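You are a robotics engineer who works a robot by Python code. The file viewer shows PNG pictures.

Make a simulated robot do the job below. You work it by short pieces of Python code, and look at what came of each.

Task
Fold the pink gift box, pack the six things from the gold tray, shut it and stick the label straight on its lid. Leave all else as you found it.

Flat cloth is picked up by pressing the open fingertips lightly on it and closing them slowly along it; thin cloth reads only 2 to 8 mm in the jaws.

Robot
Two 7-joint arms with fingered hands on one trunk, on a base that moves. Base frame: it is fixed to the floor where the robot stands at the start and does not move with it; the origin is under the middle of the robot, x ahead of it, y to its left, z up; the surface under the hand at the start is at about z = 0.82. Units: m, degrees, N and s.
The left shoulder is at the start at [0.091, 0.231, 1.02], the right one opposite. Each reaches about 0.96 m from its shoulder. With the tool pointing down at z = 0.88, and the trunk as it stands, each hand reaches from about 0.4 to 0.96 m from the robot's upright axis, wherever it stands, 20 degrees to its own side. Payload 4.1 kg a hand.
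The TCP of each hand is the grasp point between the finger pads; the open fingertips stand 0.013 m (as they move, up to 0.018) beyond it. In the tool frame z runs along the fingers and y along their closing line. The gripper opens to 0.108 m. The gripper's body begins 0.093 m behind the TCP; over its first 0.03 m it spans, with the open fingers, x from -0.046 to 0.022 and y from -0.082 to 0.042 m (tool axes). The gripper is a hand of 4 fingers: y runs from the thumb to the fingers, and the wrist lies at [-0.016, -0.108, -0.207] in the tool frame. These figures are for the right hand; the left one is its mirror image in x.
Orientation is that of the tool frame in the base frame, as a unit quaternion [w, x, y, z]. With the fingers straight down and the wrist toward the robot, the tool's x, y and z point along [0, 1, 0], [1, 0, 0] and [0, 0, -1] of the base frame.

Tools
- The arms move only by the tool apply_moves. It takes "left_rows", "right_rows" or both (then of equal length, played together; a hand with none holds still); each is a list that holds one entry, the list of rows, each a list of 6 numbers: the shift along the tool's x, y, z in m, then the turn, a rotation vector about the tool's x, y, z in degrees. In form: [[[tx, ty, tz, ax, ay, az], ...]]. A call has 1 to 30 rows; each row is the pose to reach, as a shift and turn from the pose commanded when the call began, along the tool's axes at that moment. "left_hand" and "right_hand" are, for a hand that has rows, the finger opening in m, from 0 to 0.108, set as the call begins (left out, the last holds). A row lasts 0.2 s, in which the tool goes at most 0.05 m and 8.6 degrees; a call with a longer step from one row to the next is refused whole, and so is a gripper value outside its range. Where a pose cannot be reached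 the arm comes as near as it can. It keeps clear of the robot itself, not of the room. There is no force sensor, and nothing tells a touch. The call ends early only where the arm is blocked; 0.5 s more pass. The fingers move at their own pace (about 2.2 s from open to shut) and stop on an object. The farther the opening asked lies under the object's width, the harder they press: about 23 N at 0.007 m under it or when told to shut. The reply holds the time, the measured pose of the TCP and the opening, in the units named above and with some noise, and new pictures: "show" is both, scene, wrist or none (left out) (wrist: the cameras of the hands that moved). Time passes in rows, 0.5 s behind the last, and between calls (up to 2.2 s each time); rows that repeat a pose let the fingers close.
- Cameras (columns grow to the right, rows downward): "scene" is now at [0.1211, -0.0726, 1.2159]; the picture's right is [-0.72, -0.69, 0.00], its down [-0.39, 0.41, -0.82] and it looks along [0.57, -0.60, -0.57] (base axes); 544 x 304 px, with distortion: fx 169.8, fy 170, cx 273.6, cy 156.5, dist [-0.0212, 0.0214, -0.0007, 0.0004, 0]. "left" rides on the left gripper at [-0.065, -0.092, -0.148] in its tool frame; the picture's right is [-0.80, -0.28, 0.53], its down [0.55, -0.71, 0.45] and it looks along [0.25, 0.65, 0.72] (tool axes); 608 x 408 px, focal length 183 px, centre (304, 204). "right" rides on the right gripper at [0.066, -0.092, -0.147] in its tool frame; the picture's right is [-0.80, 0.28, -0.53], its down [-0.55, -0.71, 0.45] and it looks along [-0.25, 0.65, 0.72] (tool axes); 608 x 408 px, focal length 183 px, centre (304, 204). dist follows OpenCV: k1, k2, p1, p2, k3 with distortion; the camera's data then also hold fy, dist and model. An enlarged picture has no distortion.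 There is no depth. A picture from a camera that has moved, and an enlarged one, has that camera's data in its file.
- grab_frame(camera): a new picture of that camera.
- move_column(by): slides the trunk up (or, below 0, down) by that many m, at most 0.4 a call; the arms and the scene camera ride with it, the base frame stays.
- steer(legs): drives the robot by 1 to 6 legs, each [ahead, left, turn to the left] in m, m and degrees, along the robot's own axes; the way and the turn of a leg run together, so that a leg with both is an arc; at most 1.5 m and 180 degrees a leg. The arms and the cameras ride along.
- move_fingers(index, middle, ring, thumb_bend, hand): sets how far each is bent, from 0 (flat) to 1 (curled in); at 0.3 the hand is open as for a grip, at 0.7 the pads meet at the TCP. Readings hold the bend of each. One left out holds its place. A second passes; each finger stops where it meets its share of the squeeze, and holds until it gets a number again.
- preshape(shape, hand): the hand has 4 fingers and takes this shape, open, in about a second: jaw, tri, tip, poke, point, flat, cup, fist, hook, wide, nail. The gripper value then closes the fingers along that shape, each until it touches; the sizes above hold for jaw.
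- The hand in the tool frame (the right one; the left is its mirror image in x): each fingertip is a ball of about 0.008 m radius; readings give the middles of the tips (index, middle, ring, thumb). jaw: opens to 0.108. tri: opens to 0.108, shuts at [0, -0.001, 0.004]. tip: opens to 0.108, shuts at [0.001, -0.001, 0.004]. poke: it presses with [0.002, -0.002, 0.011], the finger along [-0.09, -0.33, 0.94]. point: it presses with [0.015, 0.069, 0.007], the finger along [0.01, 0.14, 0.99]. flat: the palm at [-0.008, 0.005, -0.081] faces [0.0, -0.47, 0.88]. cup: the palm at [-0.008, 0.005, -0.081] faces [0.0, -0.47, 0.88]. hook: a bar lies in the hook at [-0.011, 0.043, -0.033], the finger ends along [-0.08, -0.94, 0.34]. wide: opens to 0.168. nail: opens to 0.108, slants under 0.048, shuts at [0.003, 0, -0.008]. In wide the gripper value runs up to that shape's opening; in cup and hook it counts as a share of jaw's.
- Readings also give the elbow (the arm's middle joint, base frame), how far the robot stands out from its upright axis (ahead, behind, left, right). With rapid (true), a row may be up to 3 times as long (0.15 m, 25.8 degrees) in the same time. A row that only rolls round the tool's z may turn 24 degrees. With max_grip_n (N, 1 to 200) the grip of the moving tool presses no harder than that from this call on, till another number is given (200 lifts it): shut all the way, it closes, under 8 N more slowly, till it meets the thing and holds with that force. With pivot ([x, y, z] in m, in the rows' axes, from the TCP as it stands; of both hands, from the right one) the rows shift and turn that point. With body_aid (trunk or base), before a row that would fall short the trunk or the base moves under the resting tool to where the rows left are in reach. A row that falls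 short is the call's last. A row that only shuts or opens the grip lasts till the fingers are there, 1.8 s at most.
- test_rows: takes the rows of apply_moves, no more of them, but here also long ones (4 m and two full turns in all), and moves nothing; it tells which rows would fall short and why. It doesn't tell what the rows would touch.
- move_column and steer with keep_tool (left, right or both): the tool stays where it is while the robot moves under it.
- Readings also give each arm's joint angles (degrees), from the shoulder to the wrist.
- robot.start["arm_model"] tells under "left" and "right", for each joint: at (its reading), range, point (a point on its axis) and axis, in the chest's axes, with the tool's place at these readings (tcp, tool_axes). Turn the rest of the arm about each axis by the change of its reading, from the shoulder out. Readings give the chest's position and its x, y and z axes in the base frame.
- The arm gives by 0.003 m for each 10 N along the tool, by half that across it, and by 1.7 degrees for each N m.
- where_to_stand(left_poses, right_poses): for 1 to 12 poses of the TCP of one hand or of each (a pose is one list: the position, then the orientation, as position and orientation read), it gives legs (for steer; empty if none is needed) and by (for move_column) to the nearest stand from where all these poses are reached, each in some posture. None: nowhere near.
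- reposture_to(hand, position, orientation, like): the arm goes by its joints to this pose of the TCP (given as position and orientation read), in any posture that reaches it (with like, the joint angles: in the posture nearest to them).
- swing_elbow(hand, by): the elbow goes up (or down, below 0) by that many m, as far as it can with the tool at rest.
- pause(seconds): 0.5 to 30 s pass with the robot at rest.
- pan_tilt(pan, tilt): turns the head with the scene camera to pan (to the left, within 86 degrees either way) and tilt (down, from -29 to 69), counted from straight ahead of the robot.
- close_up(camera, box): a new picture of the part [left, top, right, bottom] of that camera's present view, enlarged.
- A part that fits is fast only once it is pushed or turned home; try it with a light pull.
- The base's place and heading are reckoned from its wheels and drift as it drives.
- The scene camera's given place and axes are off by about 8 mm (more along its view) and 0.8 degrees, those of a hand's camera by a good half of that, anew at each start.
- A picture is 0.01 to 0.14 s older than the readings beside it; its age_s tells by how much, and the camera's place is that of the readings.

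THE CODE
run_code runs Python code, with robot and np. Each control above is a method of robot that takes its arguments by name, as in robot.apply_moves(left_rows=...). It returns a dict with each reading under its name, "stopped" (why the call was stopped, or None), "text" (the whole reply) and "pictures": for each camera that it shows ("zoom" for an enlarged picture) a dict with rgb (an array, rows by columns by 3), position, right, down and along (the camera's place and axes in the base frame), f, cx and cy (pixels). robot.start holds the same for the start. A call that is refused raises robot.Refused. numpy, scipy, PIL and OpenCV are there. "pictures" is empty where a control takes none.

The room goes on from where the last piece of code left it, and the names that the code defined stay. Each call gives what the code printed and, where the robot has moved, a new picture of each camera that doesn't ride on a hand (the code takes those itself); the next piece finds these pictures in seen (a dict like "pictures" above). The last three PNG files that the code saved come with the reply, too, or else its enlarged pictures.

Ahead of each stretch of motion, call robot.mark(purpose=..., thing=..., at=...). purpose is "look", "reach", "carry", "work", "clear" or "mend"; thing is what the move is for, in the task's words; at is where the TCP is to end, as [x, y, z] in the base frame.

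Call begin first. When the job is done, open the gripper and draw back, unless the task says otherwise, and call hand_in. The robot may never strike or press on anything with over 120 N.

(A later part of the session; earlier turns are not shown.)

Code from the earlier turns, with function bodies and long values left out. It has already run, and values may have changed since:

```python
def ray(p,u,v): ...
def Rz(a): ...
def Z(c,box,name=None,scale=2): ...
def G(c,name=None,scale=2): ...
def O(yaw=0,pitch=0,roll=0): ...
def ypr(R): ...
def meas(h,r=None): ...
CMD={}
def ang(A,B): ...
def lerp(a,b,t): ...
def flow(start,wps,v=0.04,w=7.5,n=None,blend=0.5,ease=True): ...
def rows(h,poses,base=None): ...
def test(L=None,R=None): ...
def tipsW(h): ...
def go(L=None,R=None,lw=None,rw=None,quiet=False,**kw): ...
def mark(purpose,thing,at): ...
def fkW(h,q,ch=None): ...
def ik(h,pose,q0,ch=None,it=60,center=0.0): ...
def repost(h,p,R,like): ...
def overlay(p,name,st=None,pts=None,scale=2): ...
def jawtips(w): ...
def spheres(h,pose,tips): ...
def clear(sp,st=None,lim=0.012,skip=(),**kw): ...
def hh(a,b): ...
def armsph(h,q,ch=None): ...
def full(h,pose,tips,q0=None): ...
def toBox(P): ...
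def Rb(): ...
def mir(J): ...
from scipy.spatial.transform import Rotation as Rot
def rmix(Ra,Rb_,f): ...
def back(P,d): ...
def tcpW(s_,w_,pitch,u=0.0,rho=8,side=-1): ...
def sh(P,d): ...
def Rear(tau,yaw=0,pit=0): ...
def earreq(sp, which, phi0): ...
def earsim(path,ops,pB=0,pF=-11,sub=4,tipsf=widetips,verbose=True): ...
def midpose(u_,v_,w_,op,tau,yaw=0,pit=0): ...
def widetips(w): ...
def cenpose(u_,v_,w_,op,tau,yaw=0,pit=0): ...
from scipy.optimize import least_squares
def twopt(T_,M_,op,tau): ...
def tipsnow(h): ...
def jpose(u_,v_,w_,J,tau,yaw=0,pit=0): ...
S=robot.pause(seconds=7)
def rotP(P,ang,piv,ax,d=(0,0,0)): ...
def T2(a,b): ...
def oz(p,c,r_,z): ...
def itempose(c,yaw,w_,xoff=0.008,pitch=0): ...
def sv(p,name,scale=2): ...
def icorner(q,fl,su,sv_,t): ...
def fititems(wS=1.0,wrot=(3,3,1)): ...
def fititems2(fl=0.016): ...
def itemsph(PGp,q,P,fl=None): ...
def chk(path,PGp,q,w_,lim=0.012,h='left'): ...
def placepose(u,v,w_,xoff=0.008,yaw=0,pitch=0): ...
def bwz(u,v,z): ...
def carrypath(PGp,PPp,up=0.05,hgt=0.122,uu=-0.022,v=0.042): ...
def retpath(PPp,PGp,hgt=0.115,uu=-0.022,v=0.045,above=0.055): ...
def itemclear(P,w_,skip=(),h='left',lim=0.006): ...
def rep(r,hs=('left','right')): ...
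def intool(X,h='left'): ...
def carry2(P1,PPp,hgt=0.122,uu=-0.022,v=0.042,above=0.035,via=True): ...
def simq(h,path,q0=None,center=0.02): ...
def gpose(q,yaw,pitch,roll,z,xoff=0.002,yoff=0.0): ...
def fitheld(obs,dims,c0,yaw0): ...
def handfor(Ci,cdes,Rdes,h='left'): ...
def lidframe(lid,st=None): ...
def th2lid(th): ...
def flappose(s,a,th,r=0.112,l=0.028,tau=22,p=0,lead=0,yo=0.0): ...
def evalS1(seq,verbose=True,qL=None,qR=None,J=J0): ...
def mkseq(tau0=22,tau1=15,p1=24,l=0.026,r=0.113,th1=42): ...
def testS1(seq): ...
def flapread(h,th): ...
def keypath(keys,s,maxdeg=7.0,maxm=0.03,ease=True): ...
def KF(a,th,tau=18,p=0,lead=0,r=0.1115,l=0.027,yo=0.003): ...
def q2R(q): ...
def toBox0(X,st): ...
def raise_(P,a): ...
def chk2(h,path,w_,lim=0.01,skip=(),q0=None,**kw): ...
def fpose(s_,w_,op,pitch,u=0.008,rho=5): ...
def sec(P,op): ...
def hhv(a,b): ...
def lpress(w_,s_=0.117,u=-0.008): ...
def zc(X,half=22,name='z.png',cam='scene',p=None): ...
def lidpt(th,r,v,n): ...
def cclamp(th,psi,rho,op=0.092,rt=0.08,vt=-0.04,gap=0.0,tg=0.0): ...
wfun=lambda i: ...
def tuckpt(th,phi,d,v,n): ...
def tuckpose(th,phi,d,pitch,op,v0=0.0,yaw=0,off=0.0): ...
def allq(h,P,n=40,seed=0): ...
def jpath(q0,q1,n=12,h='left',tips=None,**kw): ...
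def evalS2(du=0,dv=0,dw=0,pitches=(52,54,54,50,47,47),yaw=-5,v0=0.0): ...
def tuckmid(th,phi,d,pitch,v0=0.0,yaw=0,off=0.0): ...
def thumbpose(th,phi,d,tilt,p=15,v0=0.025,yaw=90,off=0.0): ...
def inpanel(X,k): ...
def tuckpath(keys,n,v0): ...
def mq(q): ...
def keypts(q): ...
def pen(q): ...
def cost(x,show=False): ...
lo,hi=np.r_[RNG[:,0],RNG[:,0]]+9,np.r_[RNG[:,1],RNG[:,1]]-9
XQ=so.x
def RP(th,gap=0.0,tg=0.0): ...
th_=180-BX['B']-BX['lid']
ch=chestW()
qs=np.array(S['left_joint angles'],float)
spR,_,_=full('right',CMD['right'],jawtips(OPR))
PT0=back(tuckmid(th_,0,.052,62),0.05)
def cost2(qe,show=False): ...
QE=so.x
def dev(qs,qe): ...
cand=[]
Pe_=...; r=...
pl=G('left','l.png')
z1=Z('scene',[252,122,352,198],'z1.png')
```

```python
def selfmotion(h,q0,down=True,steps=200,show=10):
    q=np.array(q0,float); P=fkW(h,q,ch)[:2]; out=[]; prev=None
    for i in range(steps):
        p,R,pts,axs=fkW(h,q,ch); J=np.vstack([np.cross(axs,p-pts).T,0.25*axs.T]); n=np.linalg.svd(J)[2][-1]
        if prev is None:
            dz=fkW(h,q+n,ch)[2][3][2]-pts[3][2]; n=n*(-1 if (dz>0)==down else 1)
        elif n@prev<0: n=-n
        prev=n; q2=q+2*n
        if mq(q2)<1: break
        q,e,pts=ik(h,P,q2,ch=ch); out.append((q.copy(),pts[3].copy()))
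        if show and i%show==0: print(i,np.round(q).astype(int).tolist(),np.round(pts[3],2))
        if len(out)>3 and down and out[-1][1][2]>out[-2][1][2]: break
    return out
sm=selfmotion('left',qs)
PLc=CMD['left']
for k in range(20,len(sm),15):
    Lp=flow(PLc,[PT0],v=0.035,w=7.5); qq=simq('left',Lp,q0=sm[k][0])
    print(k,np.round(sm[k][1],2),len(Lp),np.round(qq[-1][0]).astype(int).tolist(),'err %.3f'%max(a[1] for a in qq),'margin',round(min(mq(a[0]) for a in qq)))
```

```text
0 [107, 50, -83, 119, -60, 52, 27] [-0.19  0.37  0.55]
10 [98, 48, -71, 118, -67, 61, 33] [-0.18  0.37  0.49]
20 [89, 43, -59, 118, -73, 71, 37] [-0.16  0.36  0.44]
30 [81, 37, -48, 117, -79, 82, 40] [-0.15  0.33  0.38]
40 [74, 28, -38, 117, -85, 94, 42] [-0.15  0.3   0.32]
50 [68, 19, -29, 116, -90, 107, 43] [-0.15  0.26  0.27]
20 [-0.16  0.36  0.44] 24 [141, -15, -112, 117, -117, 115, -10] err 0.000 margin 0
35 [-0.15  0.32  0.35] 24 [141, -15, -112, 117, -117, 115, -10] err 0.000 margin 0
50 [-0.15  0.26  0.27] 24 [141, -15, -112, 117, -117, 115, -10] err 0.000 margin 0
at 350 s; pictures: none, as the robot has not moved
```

```python
def jac(q):
    p,R,pts,axs=fkW('left',q,ch); return p,R,pts,np.vstack([np.cross(axs,p-pts).T,0.25*axs.T])
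def horizontal(q0,q6end,ptarget,Rtarget,wp=60,wr=0.3,step=2.0):
    q=np.array(q0,float); out=[]; N=int((q[5]-q6end)/step); p0=jac(q)[0]
    for i in range(N):
        p,R,pts,J=jac(q); Vt=np.linalg.svd(J)[2][:6].T   # dq = Vt a (degrees)
        Jd=J@Vt*np.pi/180
        dp=(ptarget-p)/(N-i+3); dr=np.degrees(Rot.from_matrix(Rtarget@R.T).as_rotvec()); dr=dr/max(np.linalg.norm(dr),1e-6)*step*1.2
        A_=np.vstack([Vt[5:6]*5,Jd[:3]*wp*10,Jd[3:]*4*180/np.pi*wr,Vt*0.3]); b=np.r_[-step*5,dp*wp*10,dr*wr,np.zeros(7)]
        q=q+Vt@np.linalg.lstsq(A_,b,rcond=None)[0]; out.append(q.copy())
    return out
for pt_,q6e in (((-0.15,-0.10,0.36),-35),((-0.12,-0.05,0.36),-45),((-0.16,-0.08,0.32),-50)):
    H_=horizontal(qs,q6e,np.array(pt_),PT0[1]); Pe_=fkW('left',H_[-1],ch)[:2]
    print('--',pt_,np.round(H_[-1]),np.round(Pe_[0],3),ypr(Pe_[1]),'turn',round(ang(PLc[1],Pe_[1])),round(ang(Pe_[1],PT0[1])),'min box/body',np.round(np.min([pen(q)[2:5] for q in H_],axis=0),2),'elb',np.round(jac(H_[-1])[2][3],2))
    Lp=flow(Pe_,[PT0],v=0.035,w=7.5); qq=simq('left',Lp,q0=H_[-1]); print('   direct',len(Lp),np.round(qq[-1][0]).astype(int).tolist(),'err %.3f'%max(a[1] for a in qq),'margin',round(min(mq(a[0]) for a in qq)))
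    sm=selfmotion('left',H_[-1],show=0)
    for k in range(10,len(sm),20):
        qq=simq('left',Lp,q0=sm[k][0]); print('   ',k,np.round(sm[k][0]).astype(int).tolist(),np.round(sm[k][1],2),'->',np.round(qq[-1][0]).astype(int).tolist(),'err %.3f'%max(a[1] for a in qq),'margin',round(min(mq(a[0]) for a in qq)))
```

```text
-- (-0.15, -0.1, 0.36) [ 60.  46. -76. 124. -92. -32.  34.] [-0.153 -0.098  0.356] [  69.8 -168.1   48.6] turn 91 117 min box/body [0.04 0.22 0.37] elb [-0.21  0.43  0.26]
   direct 17 [16, -7, -69, 117, -80, -82, 53] err 0.000 margin 16
    10 [49, 43, -63, 124, -99, -20, 37] [-0.24  0.43  0.21] -> [5, -12, -64, 116, -86, -68, 51] err 0.000 margin 11
    30 [40, 38, -48, 126, -121, -5, 57] [-0.27  0.41  0.15] -> [-19, -23, -59, 116, -98, -42, 53] err 0.000 margin 0
-- (-0.12, -0.05, 0.36) [ 54.  47. -75. 125. -88. -42.  32.] [-0.125 -0.051  0.356] [ 63.9 174.3  51.1] turn 103 104 min box/body [0.06 0.2  0.37] elb [-0.24  0.44  0.24]
   direct 16 [18, -6, -70, 117, -79, -84, 54] err 0.000 margin 17
    10 [43, 43, -62, 125, -93, -30, 32] [-0.27  0.44  0.18] -> [8, -11, -65, 116, -84, -72, 52] err 0.000 margin 12
    30 [29, 34, -43, 125, -109, -9, 44] [-0.33  0.4   0.1 ] -> [-16, -22, -59, 116, -96, -45, 52] err 0.000 margin 1
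    50 [26, 31, -34, 128, -135, -1, 71] [-0.34  0.39  0.08] -> [-19, -23, -59, 116, -98, -42, 53] err 0.006 margin 0
-- (-0.16, -0.08, 0.32) [ 47.  37. -77. 122. -97. -48.  37.] [-0.163 -0.079  0.319] [ 46.5 157.2  49.2] turn 112 94 min box/body [0.08 0.15 0.33] elb [-0.25  0.4   0.17]
   direct 14 [16, -7, -69, 117, -80, -82, 53] err 0.000 margin 16
    10 [36, 34, -65, 122, -104, -36, 41] [-0.29  0.39  0.12] -> [5, -12, -64, 116, -86, -68, 51] err 0.000 margin 11
    30 [23, 27, -48, 124, -125, -18, 58] [-0.36  0.37  0.06] -> [-19, -23, -59, 116, -98, -42, 53] err 0.000 margin 0
    50 [18, 23, -39, 128, -151, -8, 84] [-0.39  0.35  0.04] -> [-19, -23, -59, 116, -98, -42, 53] err 0.011 margin 0
at 350 s; pictures: none, as the robot has not moved
```

```python
def evalpath(Lp,op=0.03,verbose=True,q0=None,**kw):
    q=np.array(S['left_joint angles'] if q0 is None else q0,float); worst=[]; 
    for i,P in enumerate(Lp):
        qo=q; sp,q,e=full('left',P,mir(jawtips(op(i) if callable(op) else op)),q); pts=fkW('left',q,ch)[2]
        c=clear(sp,lim=kw.get('lim',0.05),skip=('eBR','eBL','eFR','eFL','tL','tR','iL','iR','base'))
        if verbose: print(i,np.round(P[0],3),np.round(q).astype(int).tolist(),'dq%.0f'%abs(q-qo).max(),'elb',np.round(pts[3],2),hh(sp,spR),c,'' if e<.001 else 'IK%.3f'%e)
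    return q
H_=horizontal(qs,-50,np.array((-0.19,-0.07,0.33)),PT0[1],wr=0.35)
wps=[fkW('left',H_[i],ch)[:2] for i in (len(H_)//3,2*len(H_)//3,len(H_)-1)]
PT1=back(tuckmid(th_,0,.052,60),0.035)
Lp=flow(PLc,wps+[back(PT1,0.035),PT1],v=0.035,w=8.0); print(len(Lp))
evalpath(Lp); t=test(L=Lp)
```

```text
30
0 [-0.204 -0.095  0.313] [106, 52, -84, 121, -62, 48, 26] dq3 elb [-0.2   0.38  0.55] t3/w0 186  
1 [-0.204 -0.093  0.314] [104, 55, -83, 125, -68, 40, 26] dq7 elb [-0.21  0.4   0.53] t3/w0 189  
2 [-0.204 -0.091  0.315] [100, 58, -83, 129, -74, 33, 25] dq7 elb [-0.21  0.42  0.52] t3/w0 192  
3 [-0.204 -0.089  0.316] [96, 60, -83, 131, -80, 25, 25] dq8 elb [-0.22  0.44  0.5 ] t3/w0 196  
4 [-0.203 -0.087  0.317] [92, 62, -83, 133, -86, 17, 26] dq8 elb [-0.22  0.45  0.48] i8/w0 195  
5 [-0.202 -0.085  0.318] [87, 63, -83, 133, -91, 9, 27] dq8 elb [-0.23  0.47  0.45] i8/w0 193  
6 [-0.201 -0.082  0.32 ] [80, 62, -81, 133, -95, 3, 29] dq6 elb [-0.23  0.47  0.42] i8/w0 192  
7 [-0.199 -0.08   0.321] [74, 61, -79, 133, -97, -3, 29] dq6 elb [-0.23  0.48  0.38] i8/w0 192  
8 [-0.198 -0.078  0.323] [69, 60, -78, 132, -98, -9, 29] dq6 elb [-0.23  0.48  0.35] i8/w0 191  
9 [-0.196 -0.077  0.324] [65, 58, -78, 131, -99, -15, 30] dq6 elb [-0.24  0.48  0.33] i8/w0 191  
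10 [-0.195 -0.075  0.325] [61, 55, -78, 130, -100, -21, 31] dq6 elb [-0.24  0.47  0.3 ] i8/w0 190  
11 [-0.194 -0.074  0.326] [57, 53, -77, 129, -101, -27, 32] dq6 elb [-0.24  0.46  0.27] i8/w0 190  
12 [-0.193 -0.073  0.326] [53, 49, -77, 128, -102, -32, 33] dq5 elb [-0.24  0.45  0.24] i8/w0 190  
13 [-0.192 -0.072  0.326] [50, 46, -77, 127, -102, -37, 33] dq5 elb [-0.25  0.44  0.21] i8/w0 189  
14 [-0.191 -0.072  0.324] [46, 42, -76, 126, -102, -42, 34] dq4 elb [-0.26  0.42  0.18] i8/w0 188  
15 [-0.189 -0.072  0.321] [43, 38, -76, 125, -101, -46, 35] dq4 elb [-0.27  0.4   0.15] i8/w0 186  
16 [-0.188 -0.073  0.316] [40, 33, -75, 124, -101, -49, 36] dq4 elb [-0.28  0.38  0.13] i8/w0 184  
17 [-0.186 -0.075  0.311] [37, 29, -75, 123, -100, -53, 36] dq4 elb [-0.29  0.36  0.1 ] i8/w0 181  
18 [-0.185 -0.077  0.305] [34, 25, -75, 122, -99, -56, 37] dq4 elb [-0.31  0.34  0.08] i8/w0 178  
19 [-0.183 -0.079  0.299] [31, 21, -74, 121, -97, -59, 38] dq4 elb [-0.32  0.32  0.06] i8/w0 175  
20 [-0.181 -0.08   0.293] [28, 17, -74, 120, -96, -62, 39] dq4 elb [-0.34  0.29  0.04] i8/w0 172  
21 [-0.18  -0.082  0.287] [26, 13, -74, 120, -95, -64, 40] dq4 elb [-0.36  0.27  0.03] i8/w0 169  
22 [-0.178 -0.084  0.281] [23, 9, -73, 119, -93, -67, 42] dq4 elb [-0.37  0.25  0.02] i8/w0 166  
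23 [-0.176 -0.086  0.275] [21, 5, -72, 119, -91, -70, 43] dq4 elb [-0.39  0.22  0.01] i8/w0 163  
24 [-0.175 -0.088  0.269] [19, 1, -72, 119, -89, -72, 44] dq4 elb [-0.41  0.2   0.01] i8/w0 160  
25 [-0.173 -0.09   0.263] [16, -3, -71, 118, -87, -74, 45] dq4 elb [-0.42  0.17  0.01] i8/w0 158  
26 [-0.172 -0.092  0.256] [14, -6, -70, 119, -85, -77, 46] dq4 elb [-0.44  0.15  0.  ] i8/w0 155  
27 [-0.17  -0.093  0.25 ] [12, -10, -69, 119, -83, -79, 48] dq4 elb [-0.45  0.13  0.01] i8/w0 153  
28 [-0.15  -0.093  0.237] [12, -10, -66, 117, -80, -78, 51] dq3 elb [-0.45  0.13  0.01] i8/flange 136 tuck~i8(out)28 
29 [-0.139 -0.092  0.231] [13, -9, -65, 116, -79, -77, 52] dq1 elb [-0.45  0.14  0.01] i8/flange 127 tuck~i8(out)19 
left hand would fall short: row 27, 28, 29, 30 (row 27: the arm would meet the robot's body; short by 0.001 m and 58.0 degrees; another posture of the arm reaches the last pose; with body_aid the robot looks for a place from which the rows are in reach)
left fingertips at the last pose, as now bent (base frame): [[0.409, -0.66, 1.068], [0.411, -0.641, 1.068], [0.409, -0.624, 1.07], [0.387, -0.648, 1.029]]
at 350 s; pictures: scene
```

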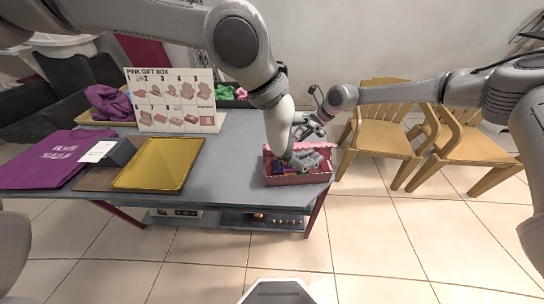

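```python
def tst(L,R=None):
    out=[]
    r=robot.test_rows(left_rows=rows('left',L)) if R is None else robot.test_rows(left_rows=rows('left',L),right_rows=rows('right',R))
    return '\n'.join(x for x in r['text'].split('\n') if 'fingertips' not in x)
base=Lp[:21:2]
for v0,pt,yw in ((0,60,0),(0,72,0),(0.03,66,0),(0.03,72,-10),(0.03,66,-15),(0.0,80,0)):
    G_=tuckmid(th_,0,.052,pt,v0=v0,yaw=yw)
    tail=flow(base[-1],[back(G_,0.04)],v=0.05,w=12,ease=False)+[G_]+[tuckmid(a,b,.052,c,v0=v0,yaw=yw) for a,b,c in ((39,25,80),(38,50,90),(37,75,98))]+[tuckpose(a,b,.045,c,.03,v0=v0,yaw=yw) for a,b,c in ((33,100,75),(22,110,65))]
    qq=simq('left',base+tail); print(v0,pt,yw,len(base),len(base+tail),[np.round(a[0]).astype(int).tolist() for a in (qq[-7],qq[-6],qq[-3],qq[-1])]); print('   ',tst(base+tail))
```

```text
0 60 0 11 22 [[14, -9, -66, 117, -79, -79, 52], [16, -6, -63, 113, -76, -76, 57], [22, 7, -69, 84, -114, -84, 104], [9, 3, -66, 95, -92, -73, 88]]
    left hand would fall short: row 15, 16, 17, 18, 19, 20, 21, 22 (row 15: the arm would meet the robot's body; short by 0.002 m and 50.0 degrees; another posture of the arm reaches the last pose; with body_aid the robot looks for a place from which the rows are in reach)
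0 72 0 11 22 [[17, -1, -70, 112, -88, -78, 66], [20, 1, -66, 108, -86, -76, 70], [24, 8, -72, 84, -112, -87, 103], [12, 4, -69, 95, -89, -76, 88]]
    left hand would fall short: row 15, 16, 17, 18, 19, 20, 21, 22 (row 15: the arm would meet the robot's body; short by 0.007 m and 159.0 degrees; another posture of the arm reaches the last pose; with body_aid the robot looks for a place from which the rows are in reach)
0.03 66 0 11 22 [[15, 0, -68, 119, -82, -78, 58], [17, 2, -64, 115, -80, -76, 63], [21, 12, -69, 88, -113, -84, 104], [9, 8, -67, 100, -90, -73, 88]]
    left hand would fall short: row 15, 16, 17, 18, 19, 20, 21, 22 (row 15: the arm would meet the robot's body; short by 0.006 m and 151.0 degrees; another posture of the arm reaches the last pose; with body_aid the robot looks for a place from which the rows are in reach)
0.03 72 -10 11 22 [[18, 11, -70, 123, -81, -72, 68], [20, 12, -67, 118, -78, -70, 73], [22, 17, -71, 92, -112, -80, 112], [11, 15, -68, 105, -86, -66, 91]]
    left hand would fall short: row 16, 17, 18, 19, 21, 22 (row 16: the arm would meet the robot's body; short by 0.006 m and 145.0 degrees; another posture of the arm reaches the last pose; with body_aid the robot looks for a place from which the rows are in reach)
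0.03 66 -15 11 22 [[17, 11, -68, 129, -70, -69, 60], [19, 12, -65, 124, -68, -66, 66], [20, 19, -68, 93, -115, -74, 118], [8, 17, -64, 107, -88, -57, 93]]
    left hand would fall short: row 16, 17, 18, 21, 22 (row 16: the arm would meet the robot's body; short by 0.006 m and 140.0 degrees; another posture of the arm reaches the last pose; with body_aid the robot looks for a place from which the rows are in reach)
0.0 80 0 11 21 [[20, 3, -71, 108, -95, -79, 74], [23, 5, -68, 104, -92, -78, 78], [25, 8, -73, 84, -110, -88, 103], [13, 5, -70, 95, -88, -78, 88]]
    left hand would fall short: row 15, 16, 17, 18, 19, 20, 21 (row 15: the arm would meet the robot's body; short by 0.009 m and 154.0 degrees; another posture of the arm reaches the last pose; with body_aid the robot looks for a place from which the rows are in reach)
at 350 s; pictures: scene
```

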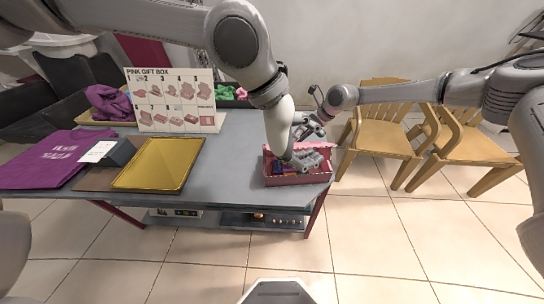

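```python
for du in (0.05,0.08,0.12):
  for v0,pt,yw in ((0.0,60,0),(0.02,66,-5)):
    D_=(du,0,0)
    G_=sh(tuckmid(th_,0,.052,pt,v0=v0,yaw=yw),D_)
    H_=horizontal(qs,-50,np.array((-0.19+du*0.7,-0.07,0.33)),G_[1],wr=0.35)
    base=[fkW('left',q,ch)[:2] for q in H_[4::5]]
    tail=flow(base[-1],[back(G_,0.04)],v=0.05,w=12,ease=False)+[G_]+[sh(tuckmid(a,b,.052,c,v0=v0,yaw=yw),D_) for a,b,c in ((39,25,80),(38,50,90),(37,75,98))]+[sh(tuckpose(a,b,.045,c,.03,v0=v0,yaw=yw),D_) for a,b,c in ((33,100,75),(22,110,65))]
    qq=simq('left',base+tail); print(du,v0,pt,yw,len(base),len(base+tail),[np.round(a[0]).astype(int).tolist() for a in (qq[-7],qq[-6],qq[-3],qq[-1])]); print('   ',tst(base+tail)[:170])
```

```text
0.05 0.0 60 0 10 29 [[29, -2, -66, 113, -68, -89, 59], [30, 1, -64, 109, -66, -85, 64], [32, 9, -74, 78, -104, -90, 106], [21, 6, -70, 91, -81, -79, 90]]
    left hand would fall short: row 22, 23, 24, 25, 26, 27, 28, 29 (row 22: the arm would meet the robot's body; short by 0.004 m and 143.0 degrees; another posture of the ar
0.05 0.02 66 -5 10 24 [[23, 5, -65, 117, -72, -77, 62], [25, 6, -62, 112, -70, -74, 68], [27, 13, -68, 83, -109, -82, 112], [15, 10, -64, 97, -84, -68, 91]]
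    left hand would fall short: row 17, 18, 19, 20, 21, 23, 24 (row 17: the arm would meet the robot's body; short by 0.006 m and 148.0 degrees; another posture of the arm re
0.08 0.0 60 0 10 31 [[154, -23, -130, 109, -113, 84, -5], [147, -23, -135, 105, -117, 84, -5], [102, -23, -147, 76, -136, 115, -11], [110, -23, -138, 90, -136, 112, -14]]
Traceback (most recent call last):
  File "code285", line 8, in <module>
    qq=simq('left',base+tail); print(du,v0,pt,yw,len(base),len(base+tail),[np.round(a[0]).astype(int).tolist() for a in (qq[-7],qq[-6],qq[-3],qq[-1])]); print('   ',tst(base+tail)[:170])
                                                                                                                                                                     ~~~^^^^^^^^^^^
  File "code284", line 3, in tst
    r=robot.test_rows(left_rows=rows('left',L)) if R is None else robot.test_rows(left_rows=rows('left',L),right_rows=rows('right',R))
      ~~~~~~~~~~~~~~~^^^^^^^^^^^^^^^^^^^^^^^^^^
Refused: the rows must be a list of 1 to 30 entries
at 350 s; pictures: scene
```

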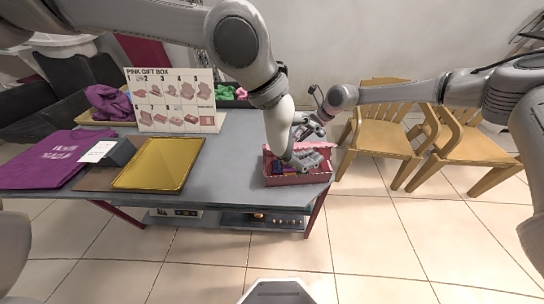

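```python
H_=horizontal(qs,-50,np.array((-0.19,-0.07,0.33)),PT0[1],wr=0.35)
base=[fkW('left',q,ch)[:2] for q in H_[4::5]]
for X,pt in (((0.0,-0.05,0.25),95),((-0.06,-0.09,0.22),95),((-0.11,-0.09,0.21),95),((0.0,-0.09,0.21),60),((-0.04,-0.09,0.21),60),((-0.07,-0.09,0.21),60),((-0.11,-0.0,0.21),60)):
    tail=flow(base[-1],[(np.array(X),O(4,pt,0))],v=0.05,w=12,ease=False)
    qq=simq('left',base+tail); print(X,pt,len(base+tail),np.round(qq[-1][0]).astype(int).tolist(),tst(base+tail)[:150])
print(np.round(meas('left')[0],3))
# trunk front from the left camera picture
for c in ((330,285),(350,317),(230,147)): 
    o_,d_=ray(pl,c[0]/2,c[1]/2); print(np.round(o_,3),np.round(d_,3),np.round(o_+d_*(-0.016-o_[1])/d_[1],3))
```

```text
(0.0, -0.05, 0.25) 95 17 [40, 16, -66, 92, -90, -80, 97] every row is in reach
(-0.06, -0.09, 0.22) 95 17 [35, 10, -71, 91, -96, -84, 94] every row is in reach
(-0.11, -0.09, 0.21) 95 17 [31, 10, -74, 96, -100, -86, 90] every row is in reach
(0.0, -0.09, 0.21) 60 19 [30, -1, -56, 102, -64, -76, 66] left hand would fall short: row 18, 19 (row 18: the arm would meet the robot's body; short by 0.011 m and 153.0 degrees; another posture of the arm re
(-0.04, -0.09, 0.21) 60 19 [26, -2, -58, 107, -67, -78, 63] left hand would fall short: row 18, 19 (row 18: the arm would meet the robot's body; short by 0.009 m and 150.0 degrees; another posture of the arm re
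(-0.07, -0.09, 0.21) 60 19 [23, -3, -61, 110, -70, -79, 61] left hand would fall short: row 18, 19 (row 18: the arm would meet the robot's body; short by 0.008 m and 147.0 degrees; another posture of the arm re
(-0.11, -0.0, 0.21) 60 19 [19, 10, -63, 126, -69, -82, 58] left hand would fall short: row 18, 19 (row 18: the arm would meet the robot's body; short by 0.007 m and 137.0 degrees; another posture of the arm re
[-0.203 -0.097  0.312]
[-0.138  0.025  0.433] [-0.833 -0.08  -0.548] [-0.567 -0.016  0.151]
[-0.138  0.025  0.433] [-0.823 -0.15  -0.548] [-0.366 -0.016  0.282]
[-0.138  0.025  0.433] [-0.843  0.161 -0.514] [ 0.078 -0.016  0.565]
at 350 s; pictures: scene
```

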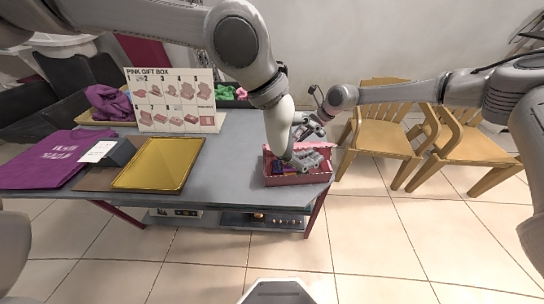

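```python
import re
def selfd(q):
    P=fkW('left',q,ch)[:2]; a=[x for x in spheres('left',P,mir(jawtips(.03))) if x[0] in('cam','stalk')]; b=armsph('left',q); return hh(a,[x for x in b if x[0][0]=='f']),hh(a,[x for x in b if x[0][0]=='w'])
b2=base[1::2]; b2[-1]=base[-1]
for X,yw,rl in (((-0.11,-0.09,0.21),4,0),((-0.11,-0.09,0.21),-15,0),((-0.11,-0.09,0.21),20,0),((-0.11,-0.09,0.21),4,20),((-0.11,-0.09,0.21),4,-20),((-0.11,-0.09,0.12),4,0),((-0.11,0.1,0.21),4,0),((0.05,-0.09,0.21),4,0)):
    pts_=list(range(98,40,-4)); seqp=[(np.array(X),O(yw,p_,0)@Rz(rl)) for p_ in pts_]
    L=b2+[lerp(b2[-1],seqp[0],t) for t in (.33,.66)]+seqp; n0=len(L)-len(seqp)
    tx=tst(L); m=re.search(r'row (\d+)',tx); k=int(m.group(1))-1 if m else None
    qq=simq('left',L)
    if k is None: print(X,yw,rl,'all ok',np.round(qq[-1][0]).astype(int).tolist(),selfd(qq[-1][0]))
    else: print(X,yw,rl,'fails at pitch',pts_[k-n0] if k>=n0 else 'pre%d'%k,np.round(qq[k][0]).astype(int).tolist(),np.round(fkW('left',qq[k][0],ch)[2][3],2),selfd(qq[k][0]),tx[tx.find('('):][:75])
```

```text
(-0.11, -0.09, 0.21) 4 0 fails at pitch 90 [30, 9, -74, 99, -96, -85, 87] [-0.33  0.24  0.04] ('stalk/fa0 76', 'stalk/w1 21') (row 10: the arm would meet the robot's body; short by 0.0 m and 158.0 degr
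(-0.11, -0.09, 0.21) -15 0 fails at pitch 74 [33, 19, -76, 117, -73, -75, 84] [-0.31  0.3   0.06] ('stalk/fa0 77', 'stalk/w1 21') (row 14: the arm would meet the robot's body; short by 0.0 m and 153.0 degr
(-0.11, -0.09, 0.21) 20 0 fails at pitch 98 [31, 1, -71, 85, -107, -95, 83] [-0.33  0.19  0.04] ('stalk/fa0 71', 'stalk/w1 20') (row 8: the arm would meet the robot's body; short by 0.023 m and 159.0 deg
(-0.11, -0.09, 0.21) 4 20 fails at pitch 58 [25, 3, -67, 121, -60, -81, 40] [-0.36  0.2   0.02] ('cam/fa0 42', 'stalk/w2 2') (row 18: the arm would meet the robot's body; short by 0.0 m and 10.0 degre
(-0.11, -0.09, 0.21) 4 -20 fails at pitch 98 [32, 4, -73, 88, -102, -98, 109] [-0.32  0.21  0.05] ('stalk/fa0 86', 'stalk/w0 22') (row 8: the arm would meet the robot's body; short by 0.019 m and 125.0 deg
(-0.11, -0.09, 0.12) 4 0 fails at pitch 90 [27, 9, -78, 86, -100, -90, 100] [-0.35  0.24  0.03] ('stalk/fa0 83', 'stalk/w0 24') (row 10: the arm would meet the robot's body; short by 0.0 m and 170.0 degr
(-0.11, 0.1, 0.21) 4 0 fails at pitch 90 [29, 40, -76, 118, -91, -90, 97] [-0.35  0.43  0.1 ] ('stalk/fa0 81', 'stalk/w0 24') (row 10: the arm would meet the robot's body; short by 0.0 m and 47.0 degre
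(0.05, -0.09, 0.21) 4 0 fails at pitch 90 [42, 9, -65, 78, -87, -79, 104] [-0.26  0.23  0.09] ('stalk/fa0 88', 'stalk/w0 23') (row 10: the arm would meet the robot's body; short by 0.0 m and 165.0 degr
at 350 s; pictures: scene
```

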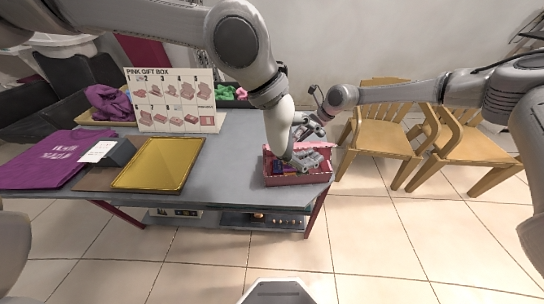

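```python
print([round(ang(PLc[1],O(4,p_,0))) for p_ in (98,94,90,86,60)])
_rows0=rows
def rows(h,path):
    out=_rows0(h,path); A_=np.array(out[0],float); prev=np.zeros(3)
    for a in A_:
        r=a[3:]; n=np.linalg.norm(r)
        if n>1e-6:
            alt=r/n*(n-360)
            if np.linalg.norm(alt-prev)<np.linalg.norm(r-prev): a[3:]=alt
        prev=a[3:].copy()
    return [[[float(x) for x in a] for a in A_]]
print(np.round(np.array(rows('left',Lp)[0])[20:,3:]))
print(tst(Lp))
```

```text
[176, 178, 180, 178, 164]
[[ 100.   33. -100.]
 [ 101.   32. -109.]
 [ 103.   31. -117.]
 [ 104.   29. -126.]
 [ 105.   28. -135.]
 [ 105.   26. -143.]
 [ 106.   24. -152.]
 [ 105.   22. -161.]
 [ 105.   21. -165.]
 [ 105.   21. -165.]]
left hand would fall short: row 28 (row 28: the arm would meet the robot's body; short by 0.003 m and 3.0 degrees; another posture of the arm reaches the last pose; with body_aid the robot looks for a place from which the rows are in reach)
at 350 s; pictures: scene
```

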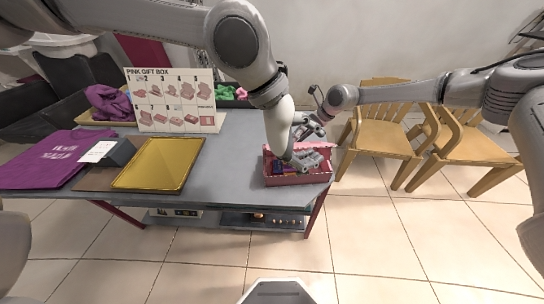

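```python
V0=0.015; YW=-4
G_=tuckmid(th_,0,.052,63,v0=V0,yaw=YW)
H_=horizontal(qs,-50,np.array((-0.18,-0.055,0.325)),PT0[1],wr=0.35)
H0_=horizontal(qs,-50,np.array((-0.19,-0.07,0.33)),PT0[1],wr=0.35)
wps=[sh(fkW('left',H0_[i],ch)[:2],np.array((0.005,0.02,-0.01))*f) for i,f in ((len(H0_)//3,.33),(2*len(H0_)//3,.66),(len(H0_)-1,1))]
o,er,ev,nn=lidframe(th2lid(th_))
PT1=sh(G_,er*0.038)
Lp=flow(PLc,wps+[sh(G_,er*0.055-nn*0.008),PT1],v=0.035,w=8.2); print(len(Lp))
evalpath(Lp,lim=0.03); print(tst(Lp))
fold=[G_]+[tuckmid(a,b,.052,c,v0=V0,yaw=YW) for a,b,c in ((40,25,82),(39,50,95),(38,72,100))]+[tuckpose(a,b,.045,c,.03,v0=V0,yaw=YW) for a,b,c in ((33,100,75),(22,110,65))]
print(tst(Lp[1::2]+[Lp[-1]]+fold))
```

```text
29
0 [-0.204 -0.094  0.313] [106, 52, -84, 121, -62, 47, 26] dq3 elb [-0.2   0.38  0.55] t3/w0 186  
1 [-0.204 -0.091  0.313] [103, 56, -83, 125, -68, 40, 25] dq7 elb [-0.21  0.4   0.53] t3/w0 189  
2 [-0.203 -0.087  0.313] [100, 59, -83, 129, -74, 33, 24] dq7 elb [-0.21  0.42  0.51] t3/w0 193  
3 [-0.203 -0.084  0.313] [95, 61, -83, 131, -80, 25, 24] dq8 elb [-0.22  0.45  0.49] t3/w0 197  
4 [-0.201 -0.08   0.314] [90, 63, -82, 133, -85, 17, 22] dq8 elb [-0.23  0.46  0.47] i8/w0 197  
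5 [-0.2   -0.076  0.314] [83, 64, -82, 133, -86, 9, 19] dq8 elb [-0.23  0.48  0.43] i8/w0 196  
6 [-0.198 -0.072  0.315] [71, 63, -76, 133, -80, 6, 8] dq12 elb [-0.24  0.49  0.37] i8/w0 195  
7 [-0.196 -0.069  0.316] [56, 59, -66, 133, -74, 7, -3] dq15 elb [-0.26  0.5   0.29] i8/w0 195  
8 [-0.194 -0.065  0.316] [43, 53, -57, 132, -69, 9, -12] dq13 elb [-0.29  0.49  0.22] i8/w0 195  
9 [-0.193 -0.062  0.317] [33, 46, -50, 131, -65, 12, -19] dq11 elb [-0.32  0.47  0.15] i8/w0 194  
10 [-0.191 -0.06   0.317] [24, 39, -46, 130, -62, 14, -24] dq8 elb [-0.36  0.44  0.1 ] i8/w0 194  
11 [-0.19  -0.057  0.318] [17, 31, -43, 129, -59, 17, -29] dq7 elb [-0.4   0.4   0.05] i8/w0 194  
12 [-0.188 -0.055  0.317] [11, 24, -41, 128, -56, 19, -33] dq7 elb [-0.44  0.36  0.02] i8/w0 194  
13 [-0.187 -0.054  0.317] [6, 18, -40, 127, -54, 20, -36] dq7 elb [-0.47  0.32  0.  ] i8/w0 193  
14 [-0.184 -0.053  0.315] [1, 12, -40, 126, -51, 21, -38] dq6 elb [-0.51  0.28 -0.01] i8/w0 192  
15 [-0.182 -0.053  0.312] [-3, 6, -41, 126, -49, 21, -39] dq6 elb [-0.54  0.24 -0.01] i8/w0 189  
16 [-0.179 -0.054  0.308] [-8, 1, -42, 125, -48, 21, -40] dq5 elb [-0.57  0.21 -0.01] i8/w0 186  
17 [-0.176 -0.056  0.303] [-12, -4, -44, 125, -46, 20, -40] dq5 elb [-0.59  0.17 -0.01] i8/w0 182  
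18 [-0.173 -0.058  0.298] [-16, -9, -46, 124, -44, 19, -40] dq5 elb [-0.62  0.14  0.  ] i8/w0 178  
19 [-0.17  -0.061  0.293] [-21, -14, -48, 124, -43, 17, -40] dq5 elb [-0.64  0.11  0.02] i8/w0 174  
20 [-0.167 -0.063  0.288] [-26, -18, -50, 124, -42, 16, -39] dq5 elb [-0.66  0.08  0.04] i8/w0 170  
21 [-0.164 -0.065  0.283] [-31, -22, -53, 124, -40, 14, -39] dq5 elb [-0.68  0.05  0.06] i8/w0 166  
22 [-0.161 -0.067  0.278] [-35, -23, -58, 127, -26, 8, -52] dq14 elb [-0.69  0.04  0.07] i8/w0 162  IK0.012
23 [-0.158 -0.069  0.273] [-40, -23, -63, 130, -10, 3, -66] dq16 elb [-0.72  0.03  0.09] i8/w0 158  IK0.039
24 [-0.155 -0.071  0.268] [-48, -23, -67, 132, -3, -1, -71] dq8 elb [-0.75  0.02  0.11] i8/w0 154  IK0.074
25 [-0.152 -0.073  0.263] [-57, -23, -73, 132, -7, -3, -66] dq9 elb [-0.78  0.01  0.15] i8/w0 150  IK0.110
26 [-0.149 -0.076  0.258] [-66, -23, -78, 131, -17, -4, -54] dq12 elb [-0.8  -0.    0.19] i8/w0 147 tuck~t3(in)29 IK0.140
27 [-0.144 -0.077  0.249] [-66, -23, -78, 128, -35, -3, -32] dq22 elb [-0.8  -0.    0.19] i8/flange 141 tuck~t3(in)23 IK0.153
28 [-0.139 -0.077  0.238] [-66, -23, -75, 126, -37, -2, -28] dq3 elb [-0.8  -0.    0.19] i8/flange 137 tuck~t3(in)18 IK0.157
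left hand would fall short: row 21, 22, 23, 24, 25, 26, 27, 28, 29 (row 21: the arm would meet the robot's body; short by 0.008 m and 11.0 degrees; another posture of the arm reaches the last pose; with body_aid the robot looks for a place from which the rows are in reach)
left hand would fall short: row 11, 12, 13, 14, 15, 16, 17, 18, 19, 20, 21 (row 11: the arm would meet the robot's body; short by 0.014 m and 19.0 degrees; another posture of the arm reaches the last pose; with body_aid the robot looks for a place from which the rows are in reach)
at 350 s; pictures: scene
```

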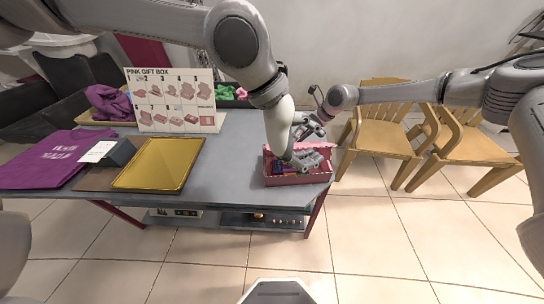

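```python
def horiz2(q0,q6end,q5t,ptarget,Rtarget,wp=60,wr=0.3,w5=1.5,step=2.0):
    q=np.array(q0,float); out=[]; N=int((q[5]-q6end)/step)
    for i in range(N):
        p,R,pts,J=jac(q); Vt=np.linalg.svd(J)[2][:6].T; Jd=J@Vt*np.pi/180
        dp=(ptarget-p)/(N-i+3); dr=np.degrees(Rot.from_matrix(Rtarget@R.T).as_rotvec()); dr=dr/max(np.linalg.norm(dr),1e-6)*step*1.2
        d5=np.clip((q5t-q[4])/max((q[5]-10)/step,4),-3,3) if q[5]>-20 else 0; w_=w5 if q[5]>-20 else 0
        A_=np.vstack([Vt[5:6]*5,Vt[4:5]*w_,Jd[:3]*wp*10,Jd[3:]*4*180/np.pi*wr,Vt*0.3]); b=np.r_[-step*5,d5*w_,dp*wp*10,dr*wr,np.zeros(7)]
        q=q+Vt@np.linalg.lstsq(A_,b,rcond=None)[0]; out.append(q.copy())
    return out
rng=np.random.default_rng(0)
def robust(Lp,n=8,sp_=0.012,sr=3):
    ok=0
    for k in range(n):
        d=rng.normal(size=3)*sp_; r_=rng.normal(size=3)*sr; N=len(Lp)
        L2=[(P[0]+d*min(1,(i+1)/6),Rot.from_rotvec(np.radians(r_)*min(1,(i+1)/6)).as_matrix()@P[1]) for i,P in enumerate(Lp)]
        ok+=simq('left',L2)[-1][0][5]<-15
    return ok/n
OPT={}
for q5t in (-45,-58,-125,-140):
  for pt_ in ((-0.18,-0.06,0.33),(-0.12,-0.10,0.38)):
    H_=horiz2(qs,-45,q5t,np.array(pt_),PT1[1],wp=35,w5=2.5); i0=np.argmin([abs(q[5]) for q in H_])
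    wps=[fkW('left',q,ch)[:2] for q in H_[3::4]]+[fkW('left',H_[-1],ch)[:2]]
    L1=flow(PLc,wps,v=0.035,w=8.2); q1=simq('left',L1)[-1][0]
    L2=flow(L1[-1],[sh(G_,er*0.055-nn*0.008),PT1],v=0.035,w=8.2); qq=simq('left',L2,q0=q1)
    OPT[q5t,pt_]=(wps,L1,L2)
    print(q5t,pt_,'q5@0 %.0f'%H_[i0][4],len(L1),len(L2),np.round(q1).astype(int).tolist(),np.round(L1[-1][0],2),'->',np.round(qq[-1][0]).astype(int).tolist(),'robust',robust(L1),'min',np.round(np.min([pen(q)[2:5] for q in H_],axis=0),2))
```

```text
-45 (-0.18, -0.06, 0.33) q5@0 -45 16 12 [66, 55, -86, 144, -47, -44, 52] [-0.18 -0.06  0.33] -> [39, 7, -79, 122, -65, -103, 64] robust 1.0 min [0.08 0.25 0.31]
-45 (-0.12, -0.1, 0.38) q5@0 -45 16 12 [68, 48, -77, 136, -42, -43, 48] [-0.12 -0.1   0.38] -> [34, 5, -76, 122, -68, -98, 61] robust 1.0 min [0.12 0.26 0.36]
-58 (-0.18, -0.06, 0.33) q5@0 -58 15 13 [64, 54, -87, 143, -55, -43, 42] [-0.18 -0.06  0.33] -> [31, 4, -75, 122, -69, -95, 60] robust 1.0 min [0.09 0.23 0.33]
-58 (-0.12, -0.1, 0.38) q5@0 -58 15 13 [70, 48, -81, 133, -53, -43, 43] [-0.12 -0.1   0.38] -> [32, 5, -75, 122, -69, -96, 60] robust 1.0 min [0.1  0.25 0.36]
-125 (-0.18, -0.06, 0.33) q5@0 -124 16 21 [80, 56, -96, 118, -125, -43, 33] [-0.18 -0.06  0.33] -> [27, 3, -72, 121, -71, -89, 58] robust 0.625 min [0.07 0.23 0.36]
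-125 (-0.12, -0.1, 0.38) q5@0 -124 15 24 [97, 52, -97, 104, -139, -43, 30] [-0.13 -0.1   0.37] -> [155, -23, -120, 120, -112, 99, 3] robust 0.875 min [0.07 0.25 0.36]
-140 (-0.18, -0.06, 0.33) q5@0 -134 16 22 [90, 57, -93, 111, -153, -42, 18] [-0.18 -0.06  0.33] -> [151, -21, -119, 121, -114, 103, 1] robust 1.0 min [0.06 0.24 0.36]
-140 (-0.12, -0.1, 0.38) q5@0 -134 16 22 [95, 52, -91, 101, -153, -42, 20] [-0.13 -0.1   0.37] -> [151, -21, -119, 121, -114, 103, 1] robust 0.875 min [0.07 0.25 0.36]
at 350 s; pictures: none, as the robot has not moved
```

```python
H_=horiz2(qs,-45,-50,np.array((-0.125,-0.09,0.375)),PT1[1],wp=35,w5=2.5)
wps=[fkW('left',q,ch)[:2] for q in H_[3::4]]+[fkW('left',H_[-1],ch)[:2]]
Lp=flow(PLc,wps+[sh(G_,er*0.06-nn*0.012),PT1],v=0.035,w=8.2); print(len(Lp),robust(Lp,12))
qe=evalpath(Lp,lim=0.03); print(tst(Lp))
print([np.round(a[0]).astype(int).tolist() for a in simq('left',fold,q0=qe)])
print(tst(Lp[1::2]+[Lp[-1]]+fold))
```

```text
26 1.0
0 [-0.203 -0.096  0.314] [106, 52, -83, 120, -59, 48, 27] dq2 elb [-0.2   0.38  0.54] t3/w0 183  
1 [-0.2   -0.096  0.315] [101, 54, -82, 121, -58, 43, 27] dq5 elb [-0.2   0.4   0.52] t3/w0 180  
2 [-0.195 -0.095  0.319] [97, 56, -81, 123, -57, 38, 28] dq5 elb [-0.2   0.42  0.5 ] t3/w0 177  
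3 [-0.191 -0.095  0.322] [93, 58, -80, 124, -56, 33, 30] dq5 elb [-0.21  0.43  0.48] t3/w0 174  
4 [-0.186 -0.095  0.326] [90, 59, -79, 125, -54, 27, 31] dq5 elb [-0.21  0.44  0.46] t3/w0 171  
5 [-0.182 -0.095  0.33 ] [87, 60, -78, 126, -53, 22, 33] dq5 elb [-0.21  0.45  0.45] t3/w0 168  
6 [-0.177 -0.094  0.334] [83, 60, -78, 127, -52, 16, 36] dq6 elb [-0.22  0.46  0.43] t3/w0 166  
7 [-0.172 -0.094  0.338] [81, 60, -77, 129, -51, 10, 38] dq6 elb [-0.22  0.46  0.42] t3/w0 164  
8 [-0.166 -0.093  0.342] [78, 60, -78, 130, -50, 4, 41] dq7 elb [-0.22  0.47  0.4 ] t3/w0 162  
9 [-0.159 -0.092  0.347] [77, 60, -78, 132, -50, -4, 43] dq8 elb [-0.22  0.47  0.39] t3/w0 160  
10 [-0.153 -0.091  0.352] [74, 59, -79, 133, -50, -13, 44] dq8 elb [-0.22  0.47  0.38] t3/w0 158  
11 [-0.146 -0.091  0.357] [72, 57, -79, 134, -50, -21, 45] dq8 elb [-0.22  0.46  0.36] i8/w0 155  
12 [-0.139 -0.09   0.363] [70, 55, -80, 135, -49, -29, 45] dq8 elb [-0.21  0.45  0.35] i8/w0 151  
13 [-0.133 -0.089  0.368] [69, 52, -80, 136, -47, -38, 45] dq8 elb [-0.21  0.44  0.33] i8/w0 147  
14 [-0.13  -0.089  0.366] [66, 48, -80, 137, -47, -46, 45] dq8 elb [-0.2   0.43  0.3 ] i8/w0 144  
15 [-0.132 -0.088  0.355] [62, 43, -80, 138, -48, -55, 45] dq8 elb [-0.2   0.41  0.27] i8/w0 142  
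16 [-0.134 -0.086  0.344] [59, 38, -81, 137, -50, -62, 45] dq8 elb [-0.2   0.38  0.23] i8/w0 140  
17 [-0.136 -0.085  0.333] [55, 33, -80, 137, -53, -69, 45] dq7 elb [-0.21  0.36  0.2 ] i8/w0 138  
18 [-0.138 -0.084  0.322] [51, 28, -80, 135, -56, -75, 46] dq6 elb [-0.22  0.33  0.16] i8/w0 137  
19 [-0.139 -0.083  0.311] [48, 23, -80, 134, -58, -80, 47] dq5 elb [-0.23  0.31  0.13] i8/w0 137  
20 [-0.141 -0.082  0.3  ] [45, 18, -79, 132, -61, -85, 48] dq5 elb [-0.25  0.28  0.11] i8/w0 137  
21 [-0.143 -0.08   0.289] [42, 13, -78, 130, -63, -89, 50] dq5 elb [-0.27  0.25  0.09] i8/w0 138  
22 [-0.145 -0.079  0.278] [39, 9, -77, 127, -65, -93, 52] dq4 elb [-0.28  0.23  0.07] i8/w0 140  
23 [-0.147 -0.078  0.267] [36, 5, -76, 125, -67, -97, 55] dq4 elb [-0.3   0.21  0.06] i8/w0 142  
24 [-0.143 -0.077  0.249] [34, 4, -76, 123, -68, -98, 59] dq4 elb [-0.31  0.2   0.05] i8/flange 141 tuck~t3(in)22 
25 [-0.139 -0.077  0.238] [34, 5, -76, 122, -68, -97, 61] dq2 elb [-0.32  0.21  0.05] i8/flange 137 tuck~t3(in)18 
every row is in reach
[[33, 9, -75, 118, -66, -94, 67], [33, 14, -81, 106, -86, -90, 85], [34, 14, -83, 94, -98, -94, 97], [34, 14, -84, 87, -102, -97, 103], [27, 14, -82, 98, -85, -89, 93], [24, 13, -81, 100, -78, -88, 91]]
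every row is in reach
at 350 s; pictures: scene
```

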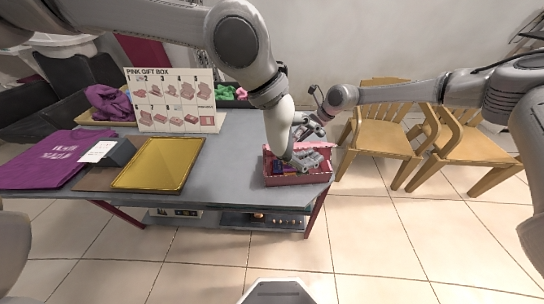

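```python
xr=inpanel(tipsW('right')[3],'lid'); RT=float(xr[0]-0.153); VT=float(xr[1]); print(RT,VT,xr,inpanel(tipsW('right')[2],'B'))
C1=RP(th_-0.2,gap=0.0005); print(np.round((C1[0]-CMD['right'][0])*1000,1),ang(C1[1],CMD['right'][1]))
Rp=[lerp(CMD['right'],C1,min(1,(i+1)/6)) for i in range(len(Lp))]
tx=tst(Lp,Rp); print(tx); assert 'short' not in tx
mark('reach',"tuck flap of the pink gift box's lid",PT1[0])
go(L=Lp,R=Rp)
pl=G('left','l.png'); z1=Z('scene',[252,122,352,198],'z1.png'); overlay(z1,'z1.png'); overlay(pl,'l.png'); pr=G('right','r.png'); overlay(pr,'r.png')
```

```text
0.07519999999999999 0.0073 [ 0.2282  0.0073 -0.0092] [ 0.1382 -0.0321 -0.0141]
[-2.2  2.  -3.6] 7.232689731065175
every row is in reach
t 355.8 stopped None chest z 1.1917
  l [-0.1381 -0.0772  0.2367] [ 0.5 62.9  0.2] err mm [ 1.  -0.6 -1. ] deg 0.3 w 0.0296 wide [0.59, 0.59, 0.59, 0.59]
     tips [[-0.0091, 0.0219, 0.004], [0.0098, 0.023, 0.0038], [0.0266, 0.023, -0.0006], [0.0005, -0.0237, 0.0032]] q [33.4, 5.2, -75.6, 121.6, -67.8, -96.8, 61.1] elb [-0.32  0.21  0.05]
  r [ 0.0392 -0.0781  0.1017] [-35.2 -48.4  25.6] err mm [ 1.8  0.1 -0.5] deg 0.1 w 0.0852 jaw [0.38, 0.38, 0.38, 0.38]
     tips [[0.0091, 0.0512, 0.0041], [-0.0106, 0.051, 0.0038], [-0.0275, 0.0512, 0.0005], [-0.0063, -0.0506, 0.0029]] q [82.6, 51.0, -97.3, 77.2, -56.0, 46.2, -121.1] elb [-0.18 -0.44  0.4 ]
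at 356 s; pictures: scene, z1.png, l.png, r.png
```

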